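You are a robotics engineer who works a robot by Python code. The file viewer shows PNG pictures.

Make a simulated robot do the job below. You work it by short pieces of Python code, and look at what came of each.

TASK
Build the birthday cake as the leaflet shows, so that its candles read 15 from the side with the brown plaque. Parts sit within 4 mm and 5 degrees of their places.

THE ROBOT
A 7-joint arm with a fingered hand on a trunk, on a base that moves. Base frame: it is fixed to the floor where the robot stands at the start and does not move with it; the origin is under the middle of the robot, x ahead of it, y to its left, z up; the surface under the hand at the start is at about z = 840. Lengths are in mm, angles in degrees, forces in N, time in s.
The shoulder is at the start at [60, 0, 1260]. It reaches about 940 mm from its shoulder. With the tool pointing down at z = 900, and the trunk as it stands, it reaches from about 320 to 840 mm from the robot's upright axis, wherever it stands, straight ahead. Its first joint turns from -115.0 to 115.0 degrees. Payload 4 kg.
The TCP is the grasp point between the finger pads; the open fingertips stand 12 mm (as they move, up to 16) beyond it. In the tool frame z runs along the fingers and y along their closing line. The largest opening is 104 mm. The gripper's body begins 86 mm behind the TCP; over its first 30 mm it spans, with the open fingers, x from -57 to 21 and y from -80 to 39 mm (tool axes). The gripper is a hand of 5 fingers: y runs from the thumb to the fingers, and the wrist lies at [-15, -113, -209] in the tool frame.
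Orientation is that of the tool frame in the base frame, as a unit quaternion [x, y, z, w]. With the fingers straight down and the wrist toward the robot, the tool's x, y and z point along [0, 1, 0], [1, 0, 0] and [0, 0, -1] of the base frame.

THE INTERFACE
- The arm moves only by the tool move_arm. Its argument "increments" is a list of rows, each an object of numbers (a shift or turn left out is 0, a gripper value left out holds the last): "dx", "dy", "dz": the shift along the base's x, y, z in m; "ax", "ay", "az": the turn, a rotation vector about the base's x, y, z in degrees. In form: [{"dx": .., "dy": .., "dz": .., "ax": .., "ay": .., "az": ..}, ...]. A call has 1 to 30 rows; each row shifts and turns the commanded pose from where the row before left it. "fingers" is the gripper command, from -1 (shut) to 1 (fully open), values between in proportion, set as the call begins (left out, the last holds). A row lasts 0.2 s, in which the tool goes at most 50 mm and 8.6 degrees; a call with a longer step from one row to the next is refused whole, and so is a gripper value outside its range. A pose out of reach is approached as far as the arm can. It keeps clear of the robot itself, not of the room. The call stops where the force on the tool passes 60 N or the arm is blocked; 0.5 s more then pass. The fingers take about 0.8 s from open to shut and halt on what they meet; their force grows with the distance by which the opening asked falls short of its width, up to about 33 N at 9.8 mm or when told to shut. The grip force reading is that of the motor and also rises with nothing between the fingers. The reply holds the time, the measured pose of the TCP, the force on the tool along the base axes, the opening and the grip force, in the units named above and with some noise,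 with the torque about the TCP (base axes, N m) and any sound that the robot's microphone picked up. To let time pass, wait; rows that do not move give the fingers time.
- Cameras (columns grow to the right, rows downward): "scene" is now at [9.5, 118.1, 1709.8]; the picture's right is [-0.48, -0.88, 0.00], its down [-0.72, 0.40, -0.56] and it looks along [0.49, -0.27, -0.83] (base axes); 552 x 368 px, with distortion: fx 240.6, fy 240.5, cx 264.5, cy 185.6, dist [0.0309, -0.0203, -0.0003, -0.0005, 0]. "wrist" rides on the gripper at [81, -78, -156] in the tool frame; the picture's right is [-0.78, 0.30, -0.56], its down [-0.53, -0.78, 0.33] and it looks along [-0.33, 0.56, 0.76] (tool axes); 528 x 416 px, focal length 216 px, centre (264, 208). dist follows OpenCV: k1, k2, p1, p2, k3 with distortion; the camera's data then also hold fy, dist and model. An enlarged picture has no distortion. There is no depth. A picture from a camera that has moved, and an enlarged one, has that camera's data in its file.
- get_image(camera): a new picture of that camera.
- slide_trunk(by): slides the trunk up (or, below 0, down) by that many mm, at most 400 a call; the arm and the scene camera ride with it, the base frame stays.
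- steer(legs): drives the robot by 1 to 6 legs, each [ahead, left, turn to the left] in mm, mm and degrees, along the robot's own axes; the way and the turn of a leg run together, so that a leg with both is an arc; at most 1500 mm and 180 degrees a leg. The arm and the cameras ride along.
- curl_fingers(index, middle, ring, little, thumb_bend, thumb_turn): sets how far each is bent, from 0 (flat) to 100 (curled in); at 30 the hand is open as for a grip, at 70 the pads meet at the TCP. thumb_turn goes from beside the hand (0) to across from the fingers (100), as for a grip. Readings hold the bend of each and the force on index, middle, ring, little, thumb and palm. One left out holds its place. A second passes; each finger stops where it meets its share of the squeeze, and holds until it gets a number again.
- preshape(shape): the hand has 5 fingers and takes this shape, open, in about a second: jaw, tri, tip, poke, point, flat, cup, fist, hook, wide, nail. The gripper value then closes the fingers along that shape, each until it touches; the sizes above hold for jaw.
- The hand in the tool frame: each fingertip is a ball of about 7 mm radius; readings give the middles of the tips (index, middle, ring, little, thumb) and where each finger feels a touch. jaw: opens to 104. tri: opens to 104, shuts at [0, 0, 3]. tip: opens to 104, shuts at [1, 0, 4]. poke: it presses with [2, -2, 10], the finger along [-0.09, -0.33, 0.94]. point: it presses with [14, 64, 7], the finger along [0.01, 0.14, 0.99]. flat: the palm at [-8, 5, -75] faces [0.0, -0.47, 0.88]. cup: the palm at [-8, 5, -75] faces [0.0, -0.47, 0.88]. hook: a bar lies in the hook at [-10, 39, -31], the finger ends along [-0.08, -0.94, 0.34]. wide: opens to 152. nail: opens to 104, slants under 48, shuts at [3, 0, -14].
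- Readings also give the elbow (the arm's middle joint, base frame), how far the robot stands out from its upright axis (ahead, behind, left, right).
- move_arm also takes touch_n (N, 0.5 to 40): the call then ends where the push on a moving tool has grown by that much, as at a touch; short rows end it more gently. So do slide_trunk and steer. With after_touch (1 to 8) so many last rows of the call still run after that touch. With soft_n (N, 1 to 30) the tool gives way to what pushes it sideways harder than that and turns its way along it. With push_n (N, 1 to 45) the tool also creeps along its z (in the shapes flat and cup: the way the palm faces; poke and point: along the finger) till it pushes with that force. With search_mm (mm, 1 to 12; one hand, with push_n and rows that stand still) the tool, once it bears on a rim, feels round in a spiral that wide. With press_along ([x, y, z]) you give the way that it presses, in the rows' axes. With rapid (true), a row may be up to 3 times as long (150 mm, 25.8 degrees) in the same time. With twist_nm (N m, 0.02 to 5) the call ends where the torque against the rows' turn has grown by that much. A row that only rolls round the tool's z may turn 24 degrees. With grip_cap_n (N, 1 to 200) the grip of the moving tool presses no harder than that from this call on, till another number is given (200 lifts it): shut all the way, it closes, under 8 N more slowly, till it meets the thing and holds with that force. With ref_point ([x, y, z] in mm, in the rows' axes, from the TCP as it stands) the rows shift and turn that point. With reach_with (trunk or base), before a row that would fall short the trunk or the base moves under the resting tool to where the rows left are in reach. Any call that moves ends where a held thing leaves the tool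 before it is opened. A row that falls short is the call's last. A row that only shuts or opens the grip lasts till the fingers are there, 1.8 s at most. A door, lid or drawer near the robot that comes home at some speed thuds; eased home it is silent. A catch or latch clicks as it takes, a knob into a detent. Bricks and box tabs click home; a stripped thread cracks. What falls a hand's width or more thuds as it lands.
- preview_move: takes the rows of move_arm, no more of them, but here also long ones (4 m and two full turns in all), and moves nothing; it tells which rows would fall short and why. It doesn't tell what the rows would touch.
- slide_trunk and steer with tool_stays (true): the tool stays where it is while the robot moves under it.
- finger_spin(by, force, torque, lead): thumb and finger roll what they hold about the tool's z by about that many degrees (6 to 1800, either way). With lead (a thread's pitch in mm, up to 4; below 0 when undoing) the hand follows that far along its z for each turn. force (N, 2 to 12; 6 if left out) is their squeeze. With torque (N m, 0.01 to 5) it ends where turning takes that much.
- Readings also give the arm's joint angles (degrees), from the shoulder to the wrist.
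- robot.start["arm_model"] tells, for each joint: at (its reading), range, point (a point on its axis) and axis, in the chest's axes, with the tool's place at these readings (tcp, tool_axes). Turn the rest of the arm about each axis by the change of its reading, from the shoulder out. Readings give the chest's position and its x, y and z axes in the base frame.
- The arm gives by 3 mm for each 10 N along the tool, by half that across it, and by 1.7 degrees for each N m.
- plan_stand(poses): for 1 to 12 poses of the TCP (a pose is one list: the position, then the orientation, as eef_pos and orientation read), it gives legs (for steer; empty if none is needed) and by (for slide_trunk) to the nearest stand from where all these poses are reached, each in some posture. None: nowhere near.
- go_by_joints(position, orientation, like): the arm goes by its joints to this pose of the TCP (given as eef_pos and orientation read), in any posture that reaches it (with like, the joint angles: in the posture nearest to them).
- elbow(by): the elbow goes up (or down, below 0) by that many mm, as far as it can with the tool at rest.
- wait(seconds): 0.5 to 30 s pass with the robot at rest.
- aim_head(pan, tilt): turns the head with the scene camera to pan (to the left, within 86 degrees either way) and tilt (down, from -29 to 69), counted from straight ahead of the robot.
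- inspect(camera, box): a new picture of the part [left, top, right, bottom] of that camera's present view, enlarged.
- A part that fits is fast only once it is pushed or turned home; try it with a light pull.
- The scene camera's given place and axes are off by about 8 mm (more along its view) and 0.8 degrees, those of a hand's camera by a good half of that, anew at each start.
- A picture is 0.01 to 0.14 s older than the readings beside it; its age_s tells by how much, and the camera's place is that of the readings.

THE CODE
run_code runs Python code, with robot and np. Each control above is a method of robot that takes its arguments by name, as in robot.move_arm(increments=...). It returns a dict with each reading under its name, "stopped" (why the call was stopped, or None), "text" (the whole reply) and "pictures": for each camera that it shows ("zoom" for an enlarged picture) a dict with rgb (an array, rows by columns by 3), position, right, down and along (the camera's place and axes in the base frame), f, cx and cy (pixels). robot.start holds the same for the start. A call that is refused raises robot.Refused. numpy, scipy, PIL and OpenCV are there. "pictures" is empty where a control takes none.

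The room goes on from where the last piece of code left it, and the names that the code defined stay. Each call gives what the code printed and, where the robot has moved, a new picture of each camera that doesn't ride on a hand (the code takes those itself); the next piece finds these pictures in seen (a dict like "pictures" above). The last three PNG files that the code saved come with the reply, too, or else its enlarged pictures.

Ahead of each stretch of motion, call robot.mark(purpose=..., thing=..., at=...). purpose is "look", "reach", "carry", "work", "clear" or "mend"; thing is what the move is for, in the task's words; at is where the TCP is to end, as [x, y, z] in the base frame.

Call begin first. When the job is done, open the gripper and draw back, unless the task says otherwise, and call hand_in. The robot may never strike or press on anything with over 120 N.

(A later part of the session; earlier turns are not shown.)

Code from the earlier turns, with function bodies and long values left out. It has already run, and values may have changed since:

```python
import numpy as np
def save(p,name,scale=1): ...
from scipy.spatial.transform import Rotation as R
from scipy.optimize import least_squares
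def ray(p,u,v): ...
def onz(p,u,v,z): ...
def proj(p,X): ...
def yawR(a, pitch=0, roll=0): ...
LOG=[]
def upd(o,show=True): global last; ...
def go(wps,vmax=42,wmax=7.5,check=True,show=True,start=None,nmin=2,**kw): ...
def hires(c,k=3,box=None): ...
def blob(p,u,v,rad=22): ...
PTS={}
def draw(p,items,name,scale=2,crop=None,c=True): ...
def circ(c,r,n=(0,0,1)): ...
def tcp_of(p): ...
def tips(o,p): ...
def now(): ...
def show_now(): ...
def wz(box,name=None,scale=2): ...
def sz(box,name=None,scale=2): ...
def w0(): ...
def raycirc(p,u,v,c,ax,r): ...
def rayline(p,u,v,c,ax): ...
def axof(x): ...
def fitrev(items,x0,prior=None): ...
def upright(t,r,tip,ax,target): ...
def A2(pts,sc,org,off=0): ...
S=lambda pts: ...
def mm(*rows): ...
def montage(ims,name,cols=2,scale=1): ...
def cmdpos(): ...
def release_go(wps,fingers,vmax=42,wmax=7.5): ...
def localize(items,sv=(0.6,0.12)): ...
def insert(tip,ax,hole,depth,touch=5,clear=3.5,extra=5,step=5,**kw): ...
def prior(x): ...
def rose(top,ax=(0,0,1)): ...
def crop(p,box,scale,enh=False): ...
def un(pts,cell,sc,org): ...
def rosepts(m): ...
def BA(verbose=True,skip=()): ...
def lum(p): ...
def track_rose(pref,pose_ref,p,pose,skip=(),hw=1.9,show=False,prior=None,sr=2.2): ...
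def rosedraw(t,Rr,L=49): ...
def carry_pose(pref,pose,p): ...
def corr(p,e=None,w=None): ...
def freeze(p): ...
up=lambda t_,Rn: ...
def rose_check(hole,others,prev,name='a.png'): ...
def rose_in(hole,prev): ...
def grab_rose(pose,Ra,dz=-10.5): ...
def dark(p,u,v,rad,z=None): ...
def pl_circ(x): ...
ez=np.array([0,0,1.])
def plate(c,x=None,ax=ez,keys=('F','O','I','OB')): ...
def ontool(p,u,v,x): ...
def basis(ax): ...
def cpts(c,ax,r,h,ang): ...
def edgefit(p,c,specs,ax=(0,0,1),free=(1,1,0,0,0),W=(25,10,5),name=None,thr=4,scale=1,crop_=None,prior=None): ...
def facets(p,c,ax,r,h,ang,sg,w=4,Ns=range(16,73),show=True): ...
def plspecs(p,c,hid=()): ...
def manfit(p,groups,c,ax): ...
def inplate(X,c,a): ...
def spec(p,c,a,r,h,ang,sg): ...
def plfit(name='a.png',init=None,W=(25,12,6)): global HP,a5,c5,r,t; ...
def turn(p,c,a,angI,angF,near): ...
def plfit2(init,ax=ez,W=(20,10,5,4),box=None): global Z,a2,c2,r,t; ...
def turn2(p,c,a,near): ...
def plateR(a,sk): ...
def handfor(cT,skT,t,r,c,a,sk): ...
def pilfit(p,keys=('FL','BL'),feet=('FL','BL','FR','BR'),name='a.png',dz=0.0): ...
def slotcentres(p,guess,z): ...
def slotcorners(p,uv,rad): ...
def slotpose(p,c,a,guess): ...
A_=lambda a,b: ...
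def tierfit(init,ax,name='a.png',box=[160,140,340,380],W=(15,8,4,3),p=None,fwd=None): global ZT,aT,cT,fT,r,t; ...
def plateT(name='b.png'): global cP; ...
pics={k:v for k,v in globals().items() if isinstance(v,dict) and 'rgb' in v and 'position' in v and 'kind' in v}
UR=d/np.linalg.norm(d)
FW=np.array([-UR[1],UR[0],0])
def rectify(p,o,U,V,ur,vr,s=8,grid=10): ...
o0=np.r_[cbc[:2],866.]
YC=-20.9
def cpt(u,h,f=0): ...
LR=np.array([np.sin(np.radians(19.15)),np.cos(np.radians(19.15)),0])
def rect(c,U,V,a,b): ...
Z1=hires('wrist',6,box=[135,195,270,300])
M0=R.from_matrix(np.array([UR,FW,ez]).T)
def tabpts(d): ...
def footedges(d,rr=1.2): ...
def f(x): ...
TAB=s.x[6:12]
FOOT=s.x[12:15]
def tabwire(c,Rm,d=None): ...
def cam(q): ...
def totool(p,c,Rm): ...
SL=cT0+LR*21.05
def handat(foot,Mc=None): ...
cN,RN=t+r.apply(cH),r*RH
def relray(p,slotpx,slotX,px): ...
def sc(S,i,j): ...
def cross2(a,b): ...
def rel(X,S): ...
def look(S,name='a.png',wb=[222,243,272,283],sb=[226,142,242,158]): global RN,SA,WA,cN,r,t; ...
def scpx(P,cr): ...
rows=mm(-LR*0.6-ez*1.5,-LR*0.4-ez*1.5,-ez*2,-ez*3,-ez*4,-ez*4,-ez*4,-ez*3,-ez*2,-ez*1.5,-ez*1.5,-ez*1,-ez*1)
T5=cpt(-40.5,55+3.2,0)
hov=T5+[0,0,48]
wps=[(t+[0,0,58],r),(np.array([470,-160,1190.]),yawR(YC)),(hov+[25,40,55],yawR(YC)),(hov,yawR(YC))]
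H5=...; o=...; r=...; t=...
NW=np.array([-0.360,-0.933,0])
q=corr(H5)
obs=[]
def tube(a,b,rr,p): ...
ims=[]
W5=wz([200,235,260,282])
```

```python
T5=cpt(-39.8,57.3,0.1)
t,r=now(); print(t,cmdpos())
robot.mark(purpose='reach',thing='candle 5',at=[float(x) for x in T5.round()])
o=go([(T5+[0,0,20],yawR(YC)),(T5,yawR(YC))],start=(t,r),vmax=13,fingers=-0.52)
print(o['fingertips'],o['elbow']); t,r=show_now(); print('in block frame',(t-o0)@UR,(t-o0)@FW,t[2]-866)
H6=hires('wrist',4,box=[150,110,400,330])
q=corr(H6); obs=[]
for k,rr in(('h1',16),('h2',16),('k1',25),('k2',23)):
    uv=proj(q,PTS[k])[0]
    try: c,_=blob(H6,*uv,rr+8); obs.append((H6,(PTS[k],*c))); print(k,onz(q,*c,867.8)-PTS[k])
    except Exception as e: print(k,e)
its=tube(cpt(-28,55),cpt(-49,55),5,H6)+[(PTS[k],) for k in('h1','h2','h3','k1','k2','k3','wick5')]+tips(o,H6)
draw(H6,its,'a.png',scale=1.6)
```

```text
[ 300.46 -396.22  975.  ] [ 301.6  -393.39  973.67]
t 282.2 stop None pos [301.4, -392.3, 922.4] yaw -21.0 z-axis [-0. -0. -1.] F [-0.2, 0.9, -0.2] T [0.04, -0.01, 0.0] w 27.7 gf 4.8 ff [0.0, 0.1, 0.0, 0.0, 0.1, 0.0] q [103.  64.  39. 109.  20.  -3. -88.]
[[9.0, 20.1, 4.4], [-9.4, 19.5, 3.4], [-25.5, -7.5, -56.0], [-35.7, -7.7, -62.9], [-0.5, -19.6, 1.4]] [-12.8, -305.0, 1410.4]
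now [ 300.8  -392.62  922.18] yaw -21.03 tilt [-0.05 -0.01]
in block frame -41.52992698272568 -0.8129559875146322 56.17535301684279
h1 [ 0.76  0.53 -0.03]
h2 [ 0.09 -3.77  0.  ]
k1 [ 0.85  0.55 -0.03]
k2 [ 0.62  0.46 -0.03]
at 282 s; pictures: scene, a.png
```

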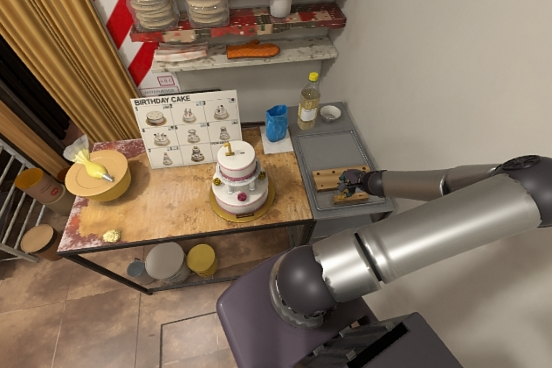

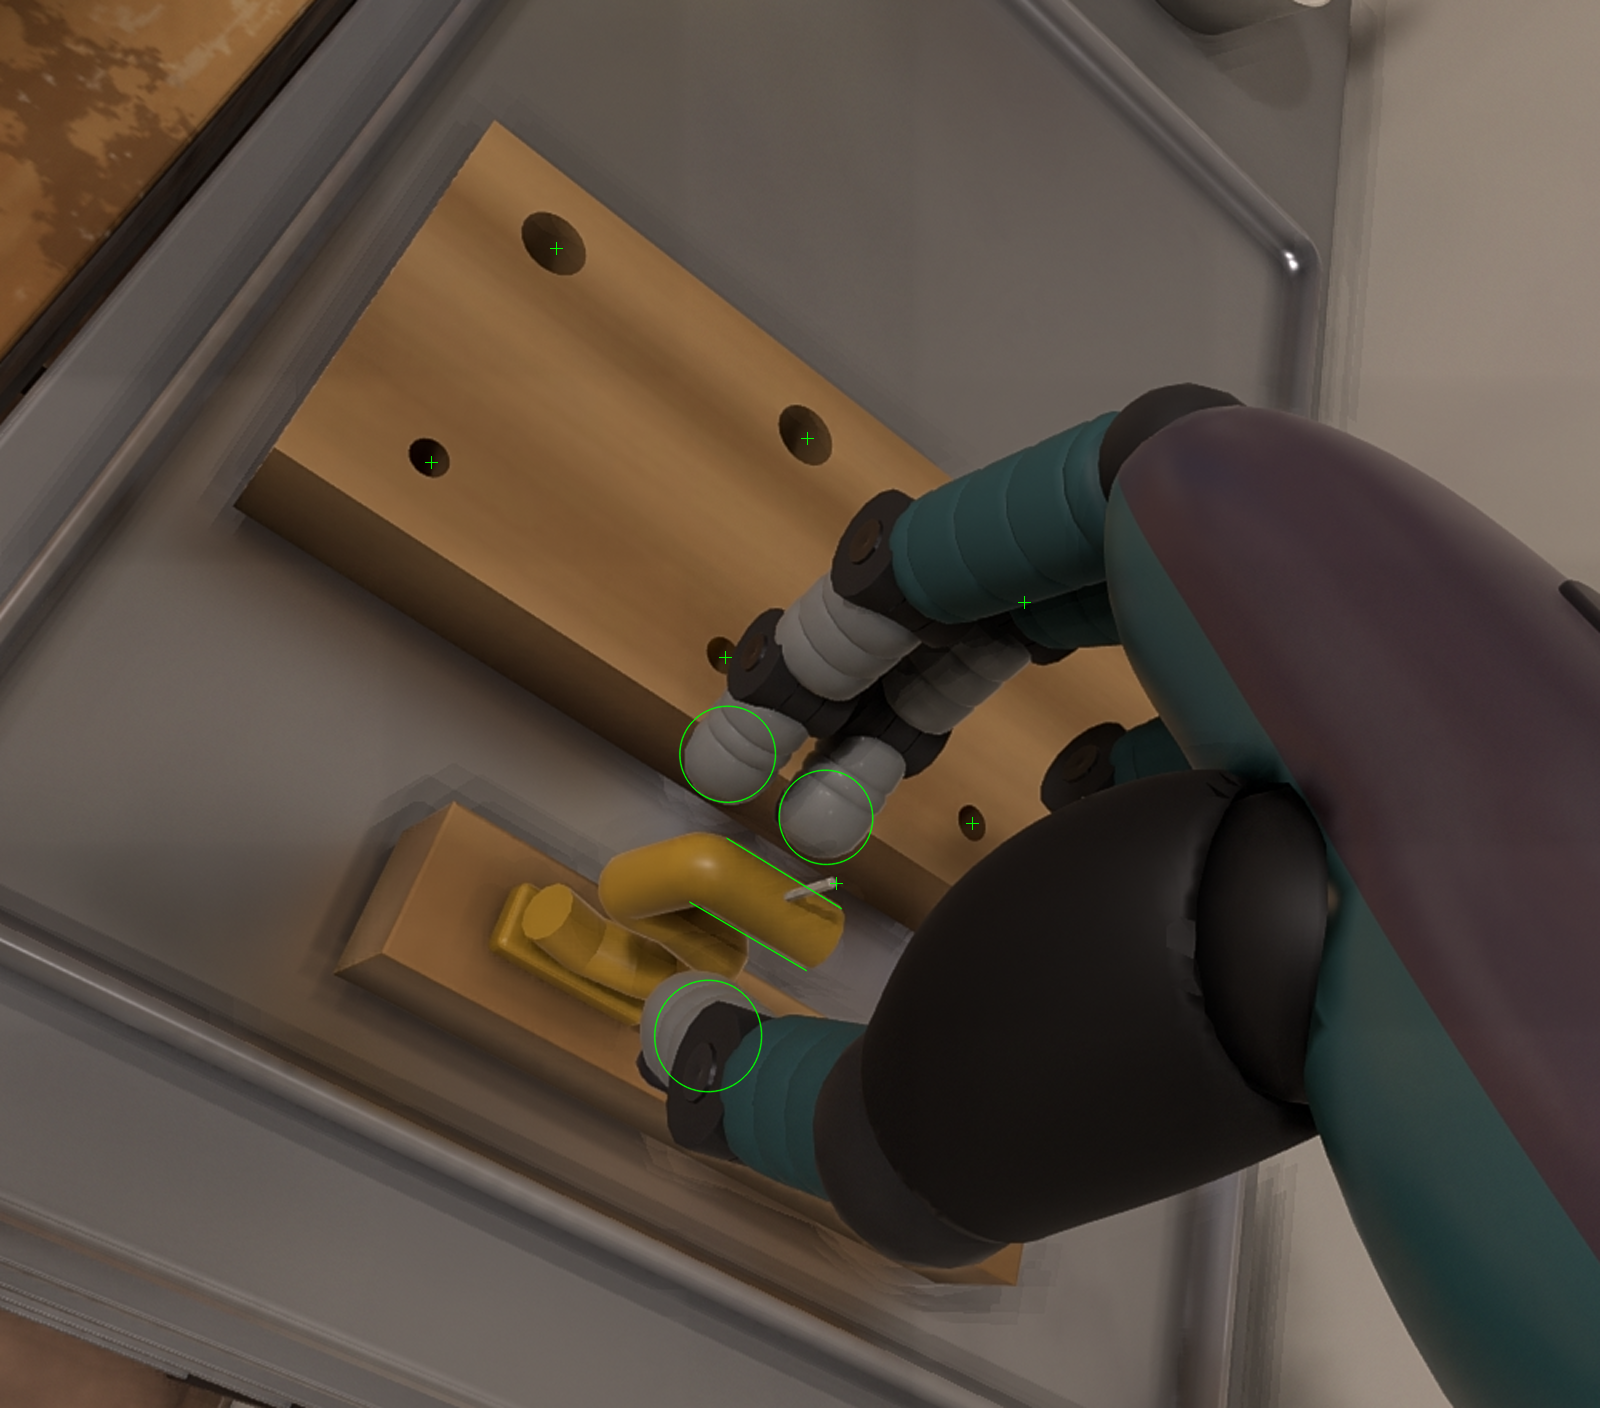

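```python
d=UR*0.6+FW*0.9+ez*1.6
o=upd(robot.move_arm(increments=mm(d/2,d/2),fingers=-0.64))
t,r=show_now(); print('in block frame',(t-o0)@UR,(t-o0)@FW,t[2]-866,o['fingertips'])
if abs(t[2]-866-57.8)<1.5 and abs((t-o0)@UR+40.5)<2:
    o=upd(robot.move_arm(increments=[dict()],fingers=-1,grip_cap_n=7)); print(o['fingertips'])
    t,r=show_now()
Z6=hires('wrist',6,box=[200,190,320,300])
draw(Z6,tube(cpt(-28,55),cpt(-49,55),5,Z6)+[(PTS['wick5'],)],'a.png',scale=1.8)
```

```text
t 283.5 stop None pos [303.3, -392.0, 924.2] yaw -21.0 z-axis [-0. -0. -1.] F [-0.3, 0.0, -0.3] T [0.01, 0.02, 0.01] w 20.8 gf 0.1 ff [0.0, 0.0, 0.1, 0.1, 0.0, 0.0] q [103.  64.  39. 109.  20.  -3. -87.]
now [ 300.11 -392.51  921.81] yaw -20.96 tilt [-0.09 -0.1 ]
in block frame -41.38976784888746 -1.4892639772009932 55.80698358530685 [[9.0, 16.2, 3.8], [-8.5, 17.5, 3.0], [-25.5, -7.5, -56.0], [-36.2, -8.1, -62.0], [0.6, -16.6, 2.8]]
at 283 s; pictures: scene, a.png
```

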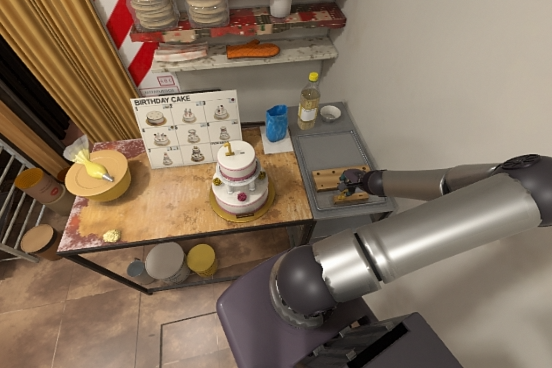

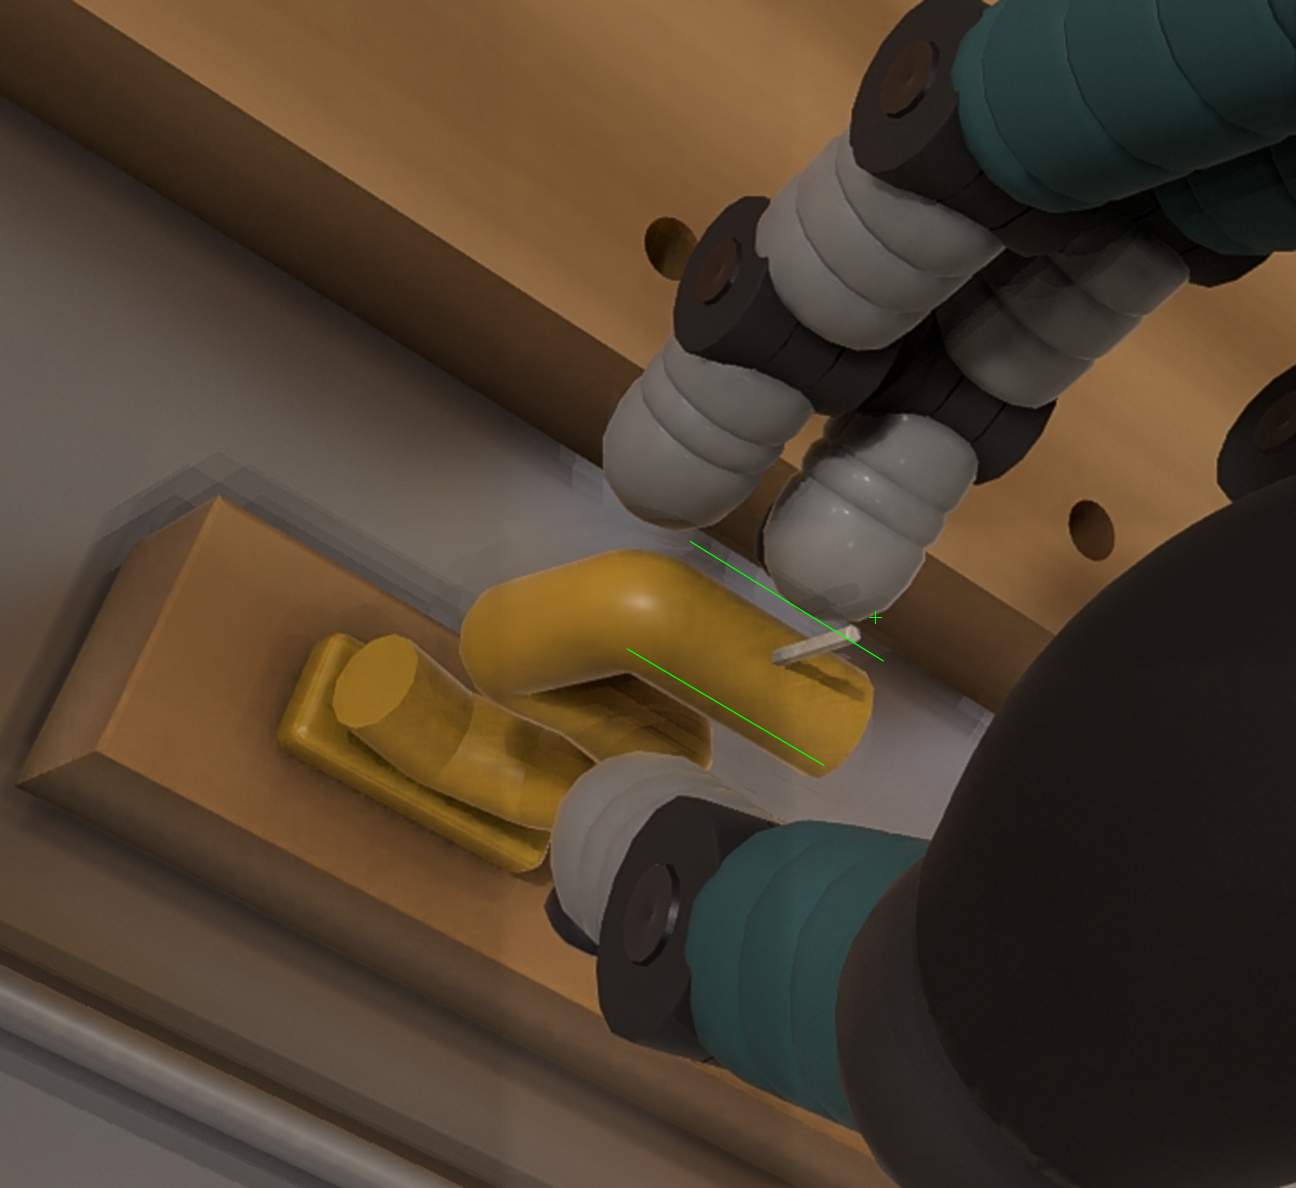

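```python
H7=hires('wrist',4,box=[150,110,400,330])
q=corr(H7); obs=[]
for k,rr in(('h1',16),('k1',25),('k2',23),('h3',12)):
    uv=proj(q,PTS[k])[0]
    try: c,_=blob(H7,*(uv+[-4,4]),rr+8); obs.append((H7,(PTS[k],*c))); print(k,onz(q,*c,867.8)-PTS[k])
    except Exception as e: print(k,e)
obs.append((Z6,(PTS['wick5'],851/1.8,634/1.8)))
localize(obs,sv=(1.2,0.12))
def truetcp(p):
    o1,m1=cam(corr(p)); o2,m2=cam(corr(p,w=np.zeros(6))); t,r=tcp_of(p); D=m1*m2.inv(); return o1+D.apply(t-o2),D*r
tt,rr_=truetcp(H7); print('true tcp in block frame',(tt-o0)@UR,(tt-o0)@FW,tt[2]-866, 'cmd',(cmdpos()-o0)@UR,(cmdpos()-o0)@FW,cmdpos()[2]-866)
```

```text
h1 [-1.52  1.54 -0.03]
k1 [-1.9   1.83 -0.03]
k2 [-1.78  2.17 -0.03]
h3 [-1.55  2.08  0.  ]
view [ 2.05 -1.1   0.55 -0.01 -0.08 -0.03] before [1.81 1.96 1.94 1.87 2.3 ] after [0.22 0.05 0.14 0.14 0.17]
true tcp in block frame -40.367956917001045 0.1736619291717867 56.753777657012506 cmd -41.64310630458013 0.026889932440651732 57.294127942280056
at 283 s; pictures: scene, 1536_zoom.png, 1537_zoom.png, 1538_zoom.png
```

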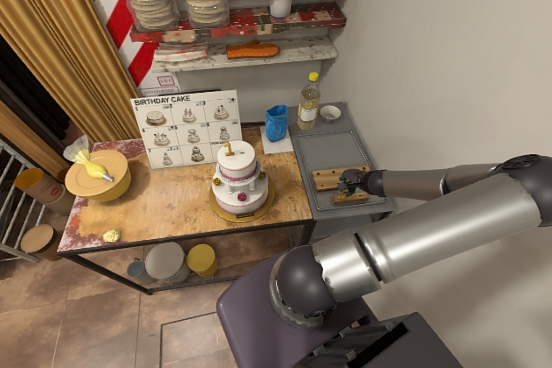

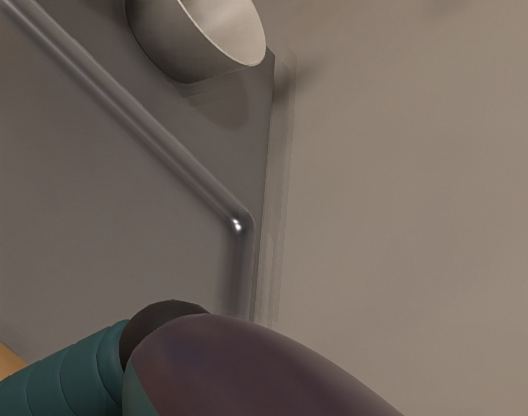

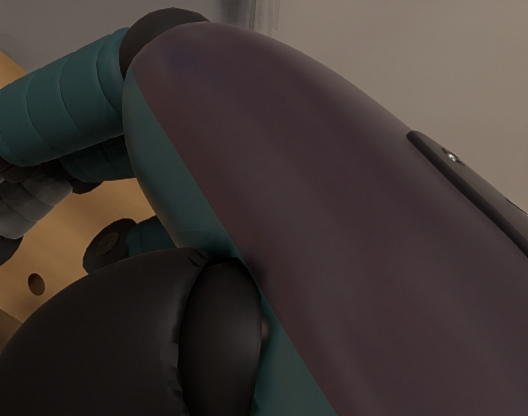

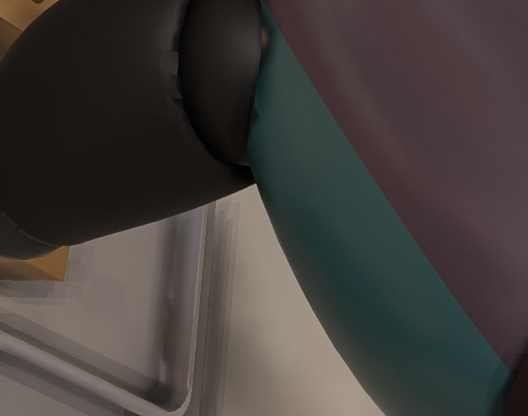

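```python
o=upd(robot.move_arm(increments=[dict(dz=0.0007)],fingers=-1,grip_cap_n=8)); print(o['fingertips'])
t,r=show_now()
Z7=hires('wrist',6,box=[200,190,320,300])
draw(Z7,tube(cpt(-28,55),cpt(-49,55),5,Z7)+[(PTS['wick5'],)],'a.png',scale=1.8)
```

```text
t 284.7 stop None pos [303.6, -392.7, 925.0] yaw -21.0 z-axis [-0. -0. -1.] F [-0.9, -0.1, 0.4] T [0.0, 0.0, 0.04] w 7.8 gf 8.5 ff [3.7, 2.7, 0.1, 0.0, 6.3, 0.0] q [103.  64.  39. 109.  20.  -3. -87.]
    touch [[7.3, 4.0, 4.4], [-9.2, 5.2, 3.3], None, None, [-0.2, -5.8, 2.3]]
[[8.8, 9.0, 4.1], [-9.2, 10.0, 2.6], [-25.3, -7.3, -58.4], [-35.8, -6.8, -64.1], [0.4, -11.4, 2.1]]
now [ 301.64 -393.79  923.33] yaw -20.96 tilt [-0.04  0.02]
at 285 s; pictures: scene, a.png
```

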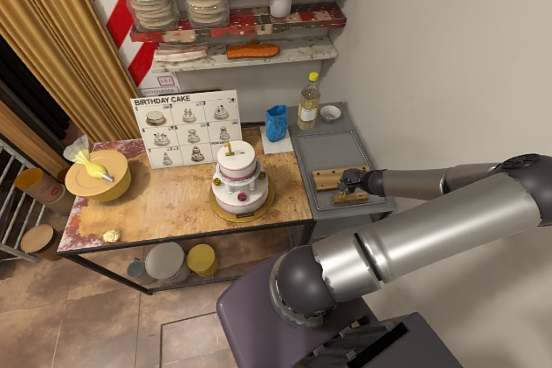

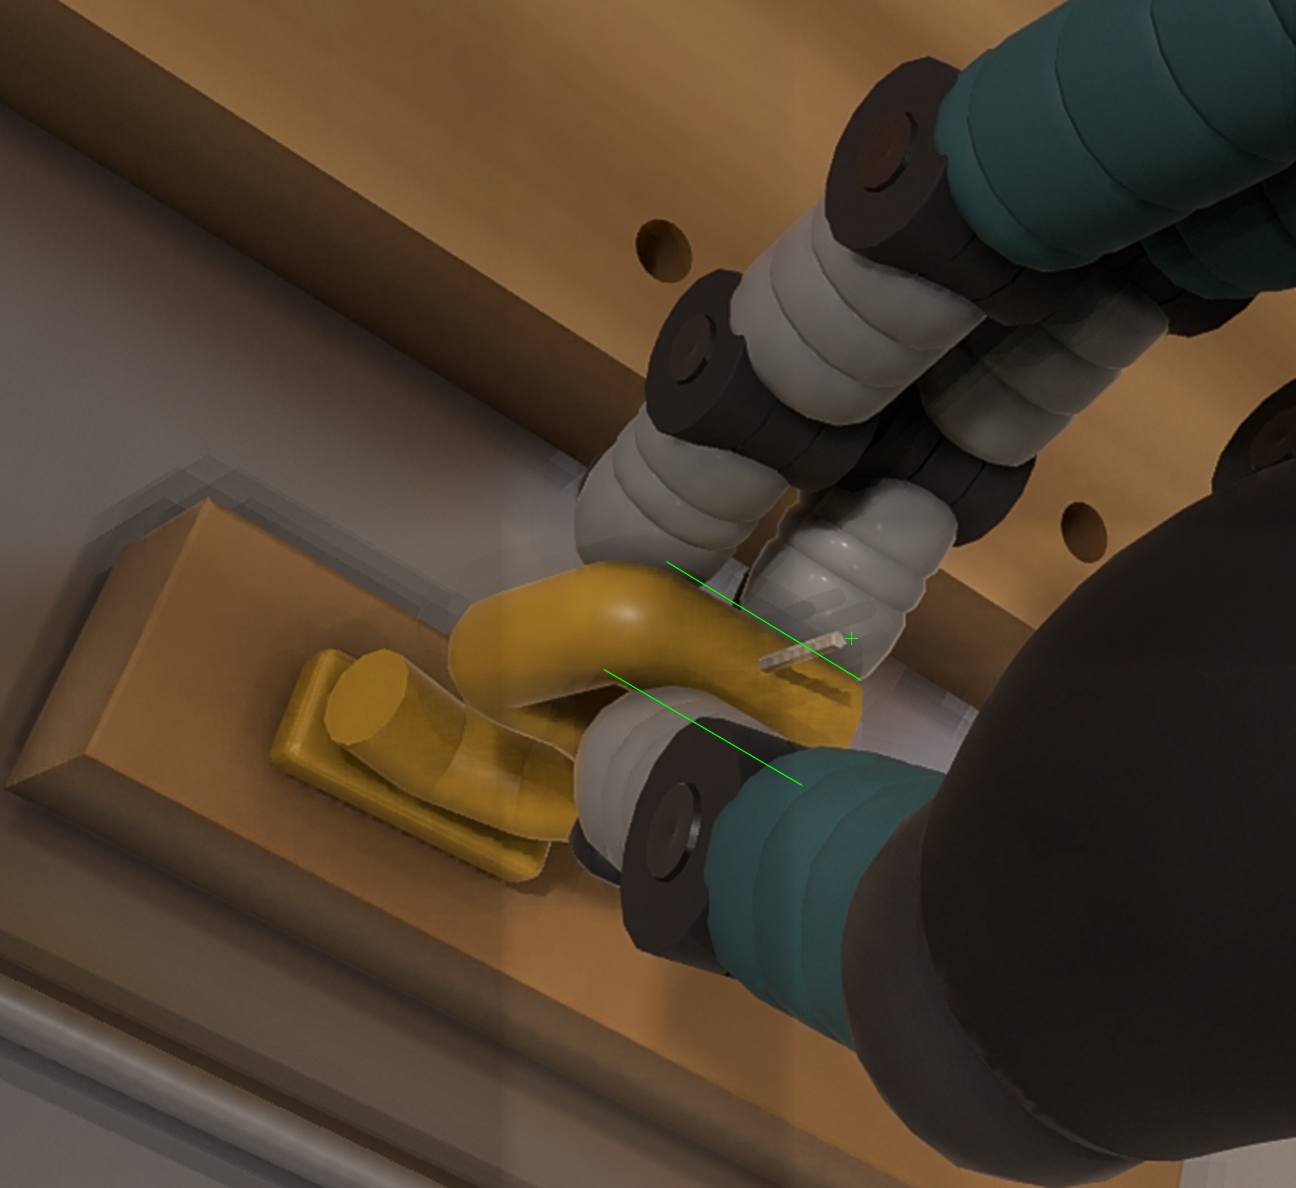

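```python
robot.mark(purpose='carry',thing='candle 5',at=[302,-394,962])
o=upd(robot.move_arm(increments=mm((0,0,3),(0,0,5),(0,0,7),(0,0,8),(0,0,8),(0,0,5),(0,0,2))))
print(o['fingertips']); t,r=show_now()
Z8=hires('wrist',6,box=[200,190,320,300]); 
W8=wz([218,238,268,278]); S8=sz([334,184,351,199])
save(Z8,'a.png',1.8); save(W8,'b.png',3); save(S8,'c.png',2.5)
```

```text
t 286.8 stop None pos [302.9, -393.1, 962.5] yaw -21.0 z-axis [-0. -0. -1.] F [0.4, 0.3, 0.6] T [0.0, -0.04, 0.0] w 7.4 gf 8.0 ff [3.9, 2.6, 0.0, 0.0, 6.5, 0.0] q [103.  57.  39. 111.  22.   1. -84.]
    touch [[7.2, 4.6, 3.6], [-9.4, 4.2, 2.3], None, None, [0.4, -6.3, 2.0]]
[[8.8, 9.0, 4.1], [-9.2, 10.0, 2.6], [-25.6, -5.0, -65.3], [-36.7, -5.2, -70.3], [0.7, -11.2, 2.4]]
now [ 301.76 -394.65  962.45] yaw -20.88 tilt [-0.16 -0.1 ]
at 287 s; pictures: scene, a.png, b.png, c.png
```

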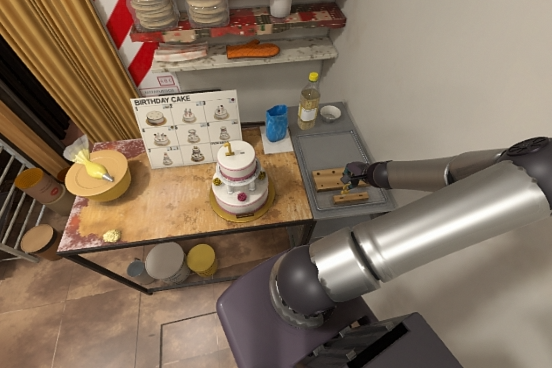

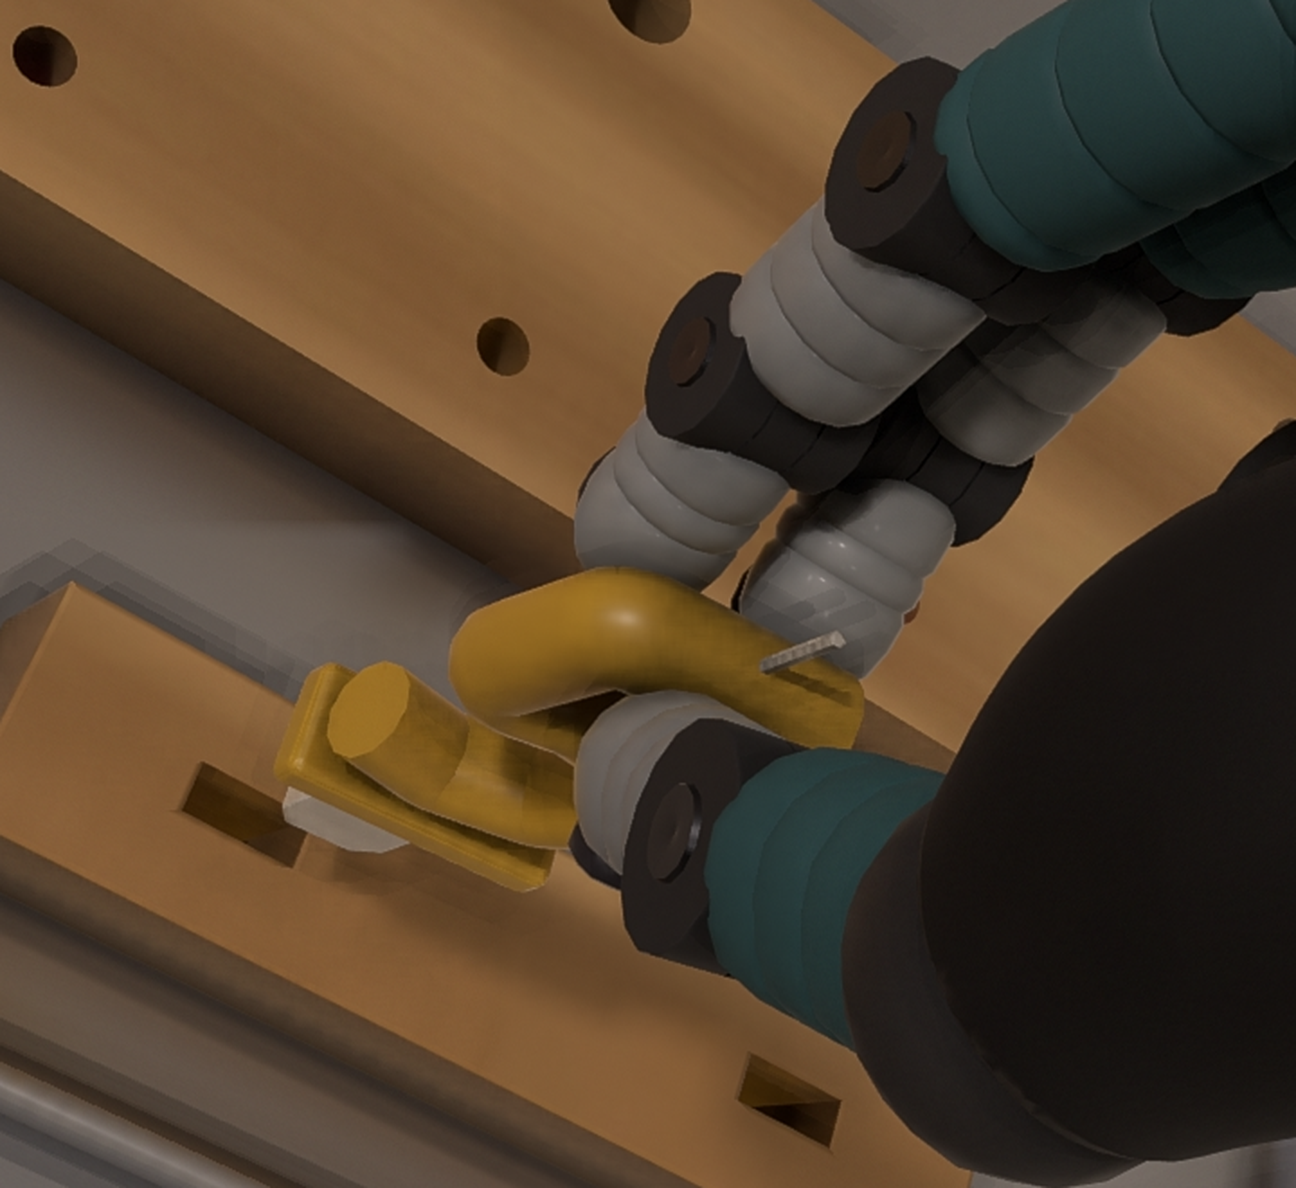

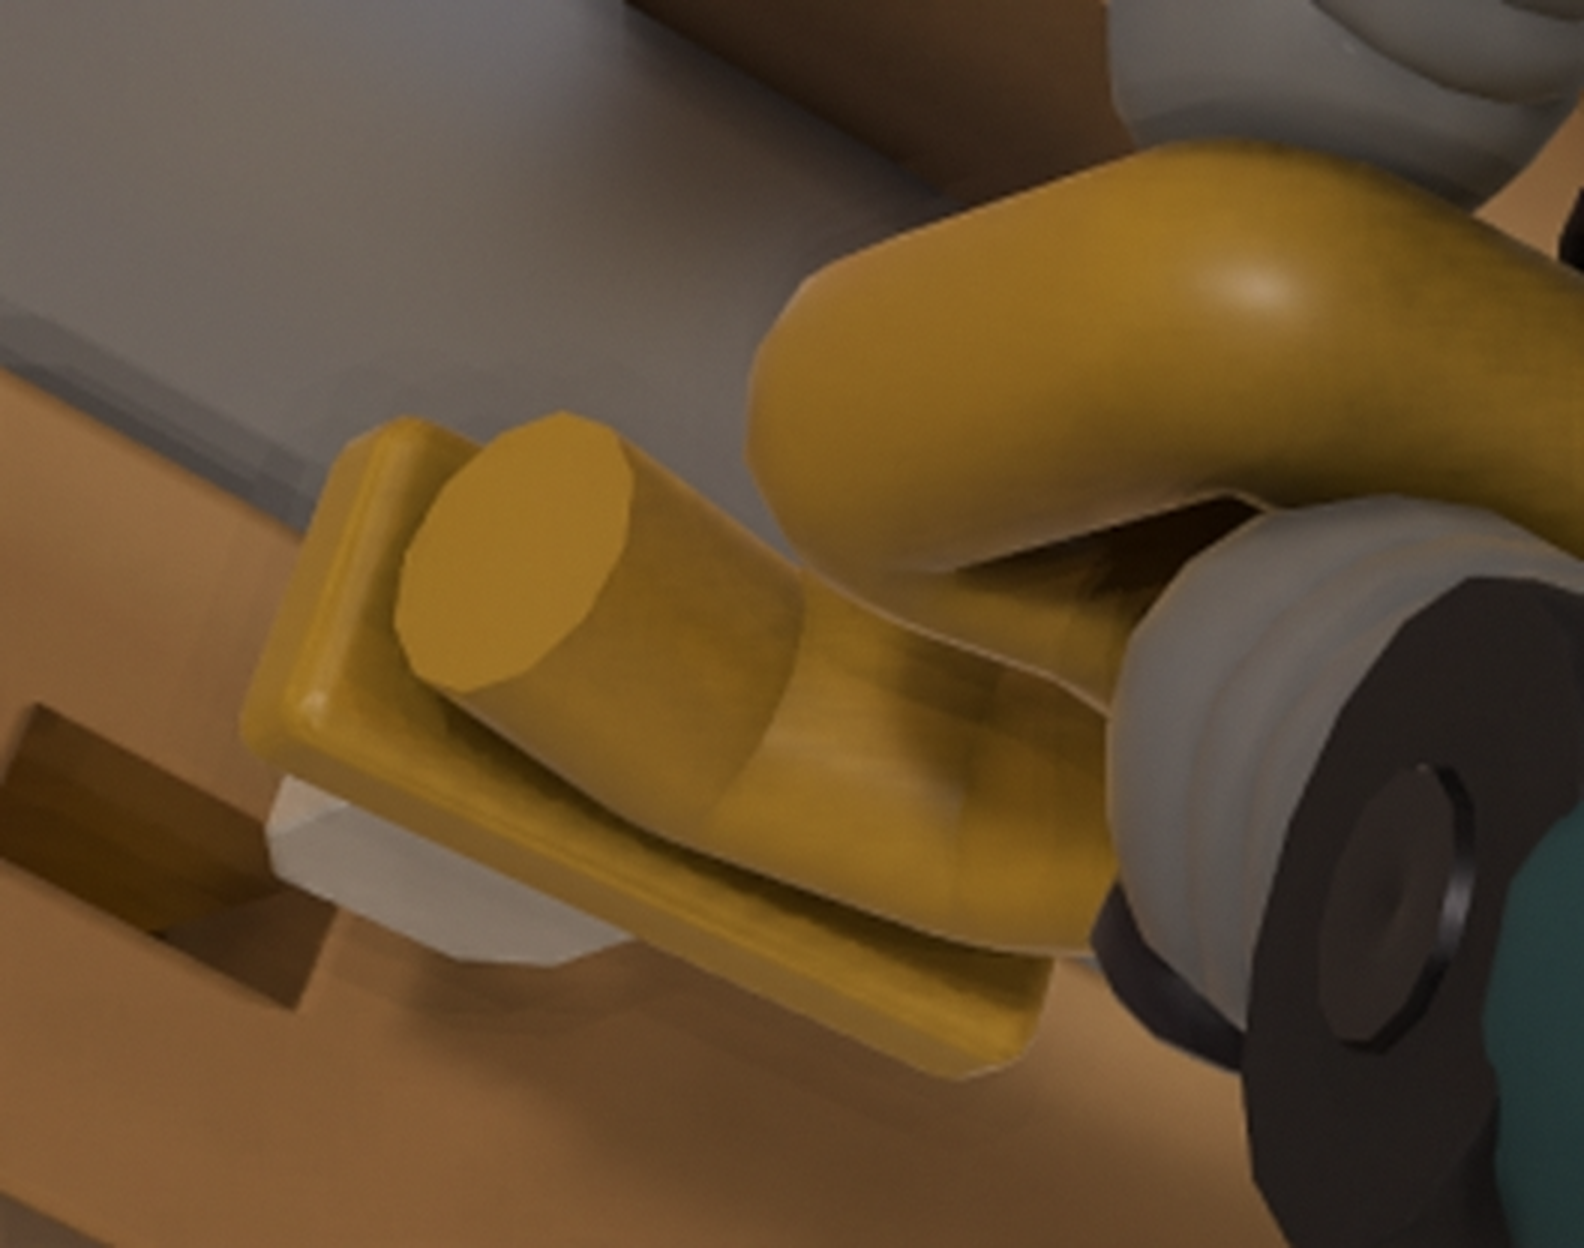

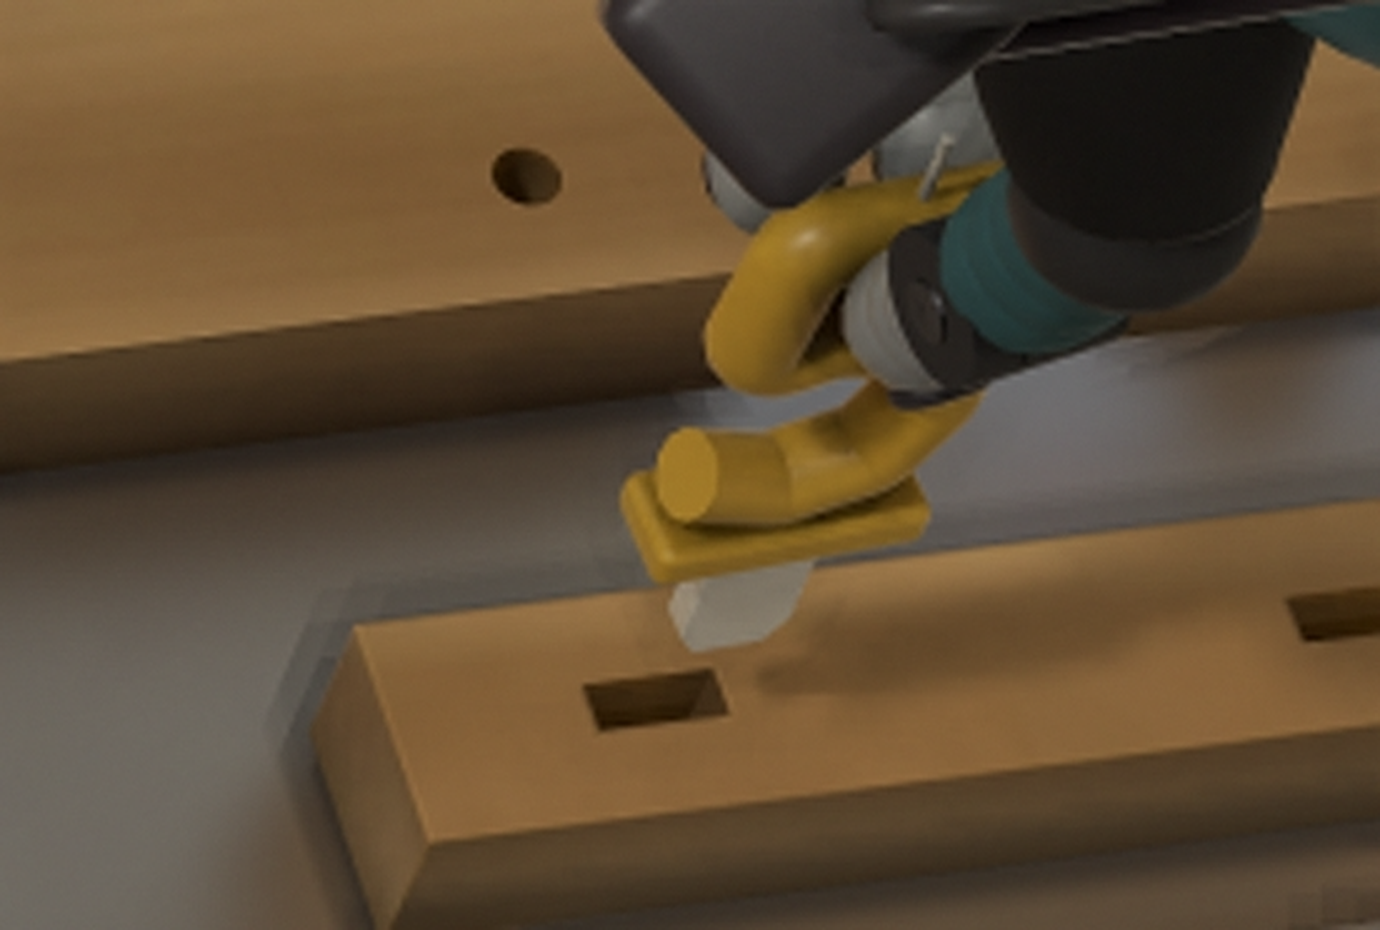

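```python
def candlefit(OB,EB,c0,R0_,t,r,barprior=None):
    P=tabpts(TAB); E=footedges(FOOT)
    def f(x):
        Rm=R.from_rotvec(x[3:6],degrees=True)*R0_; res=[]; c=c0+x[:3]
        for p,k,u,v in OB:
            o_,d_=ray(corr(p),u,v); o_=o_+(x[6:9] if p['kind']=='scene' else 0); res+=list(np.cross(c+Rm.apply(P[k])-o_,d_)/(0.1 if p['kind']=='wrist' else 0.25)/(2 if k in('wick','FLs') else 1))
        for p,k,u,v in EB:
            o_,d_=ray(corr(p),u,v); o_=o_+(x[6:9] if p['kind']=='scene' else 0); a_,e_=E[k]; n=np.cross(d_,Rm.apply(e_)); n/=np.linalg.norm(n)
            n*=np.sign(n@Rm.apply(np.array(a_)-[0,0,2])); res.append(((o_-c-Rm.apply(a_))@n-1.2)/(0.1 if p['kind']=='wrist' else 0.25))
        res=np.r_[res,x[:3]/3,x[3:6]/5,x[6:9]/1.0]
        if barprior is not None: res=np.r_[res,(r.inv().apply(c+Rm.apply([0,0,55])-t)-barprior)/[1.5,0.7,1.0]]
        return res
    s=least_squares(f,np.zeros(9),loss='soft_l1'); print(s.x.round(2),'max res',np.abs(s.fun).max().round(1),'sd',np.sqrt(np.diag(np.linalg.inv(s.jac.T@s.jac))).round(2))
    return c0+s.x[:3],R.from_rotvec(s.x[3:6],degrees=True)*R0_
OB=[(W8,k,u/3,v/3) for k,u,v in(('NLs',266,836),('NLt',274,873),('NRt',459,960),('NRs',552,966),('FLs',287,778))]+[(Z8,'wick',836/1.8,639/1.8)]+\
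   [(S8,k,u/2.5,v/2.5) for k,u,v in(('NLs',682,632),('NLt',694,652),('NRt',760,639),('NRs',792,613),('FLs',668,606),('wick',947,137))]
EB=[(W8,k,u/3,v/3) for k,u,v in(('LB',245,705),('LB',328,472),('NB',290,777),('NB',925,1069),('FT',440,428),('FT',478,445),('RT',1035,1040),('RT',1051,968))]+\
   [(S8,k,u/2.5,v/2.5) for k,u,v in(('LB',623,510),('LB',651,574),('NB',672,584),('NB',912,541),('RT',918,484),('RT',930,510))]
t,r=tcp_of(W8)
cC,RC=candlefit(OB,EB,t+r.apply([0,-0.7,57.5]),M0,t,r,barprior=np.array([-0.3,-0.7,2.5]))
cH,RH=totool(W8,cC,RC); print('foot in tool',cH,'tab tip',cH+RH.apply([0,0,-TAB[5]]),'bar',cH+RH.apply([0,0,55]),'rot about (u,f,z)',(M0.inv()*RC).as_rotvec(degrees=True))
montage([draw(W8,tabwire(cC,RC),None,scale=1.65),draw(S8,tabwire(cC,RC)+[(cC+RC.apply([1.7,0,70.5]),)],None,scale=3,crop=[170,40,450,290])],'a.png')
```

```text
[-1.53 -1.42  0.39 -1.9   1.43  2.56 -0.03 -0.19  0.32] max res 5.7 sd [0.12 0.3  0.57 0.15 0.15 0.33 0.34 0.54 0.85]
foot in tool [-1.87 -1.63 57.11] tab tip [-2.75 -1.83 80.51] bar [ 0.19 -1.16  2.15] rot about (u,f,z) [-0.66 -2.29  2.56]
at 287 s; pictures: a.png
```

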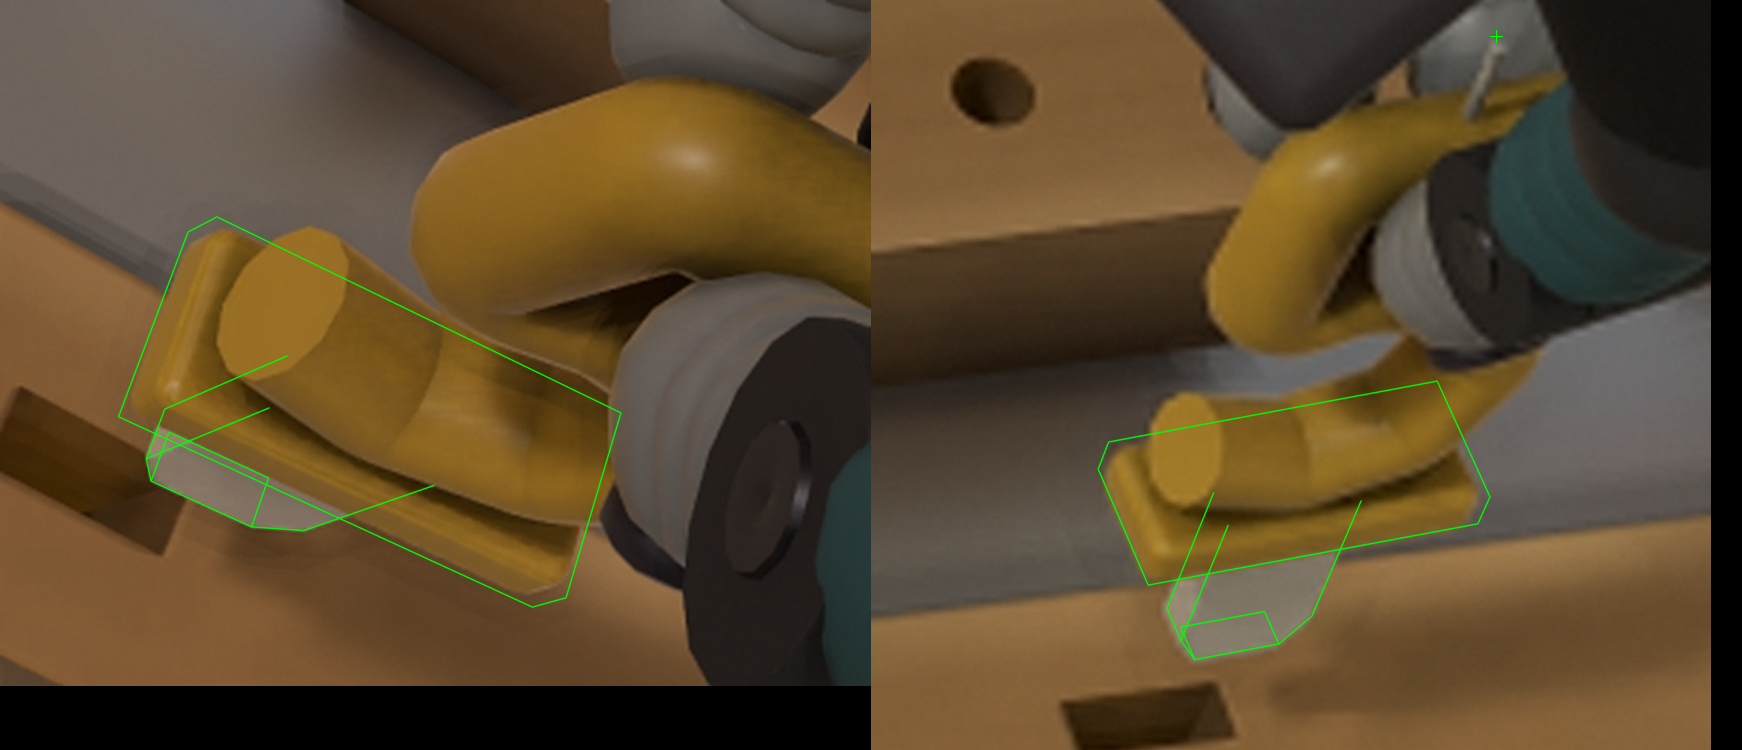

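```python
ims=[]
for p,s_ in((W5,2.4),(Z6,3.2),(Z7,3.2),(pics['sr'],6)):
    c_=cpt(-40,0); uv=proj(corr(p),cpt(-40,25))[0]; w,h=435/s_,330/s_
    ims.append(draw(p,tabwire(c_,M0)[3:]+[(c_+M0.apply([1.7,0,70.5]),)],None,scale=s_,crop=[max(0,uv[0]-w),max(0,uv[1]-h),uv[0]+w,uv[1]+h]))
montage(ims,'a.png')
# foot fit in Z6 (localized, upright in its block) and the wick relative to it
```

```text
at 287 s; pictures: a.png
```

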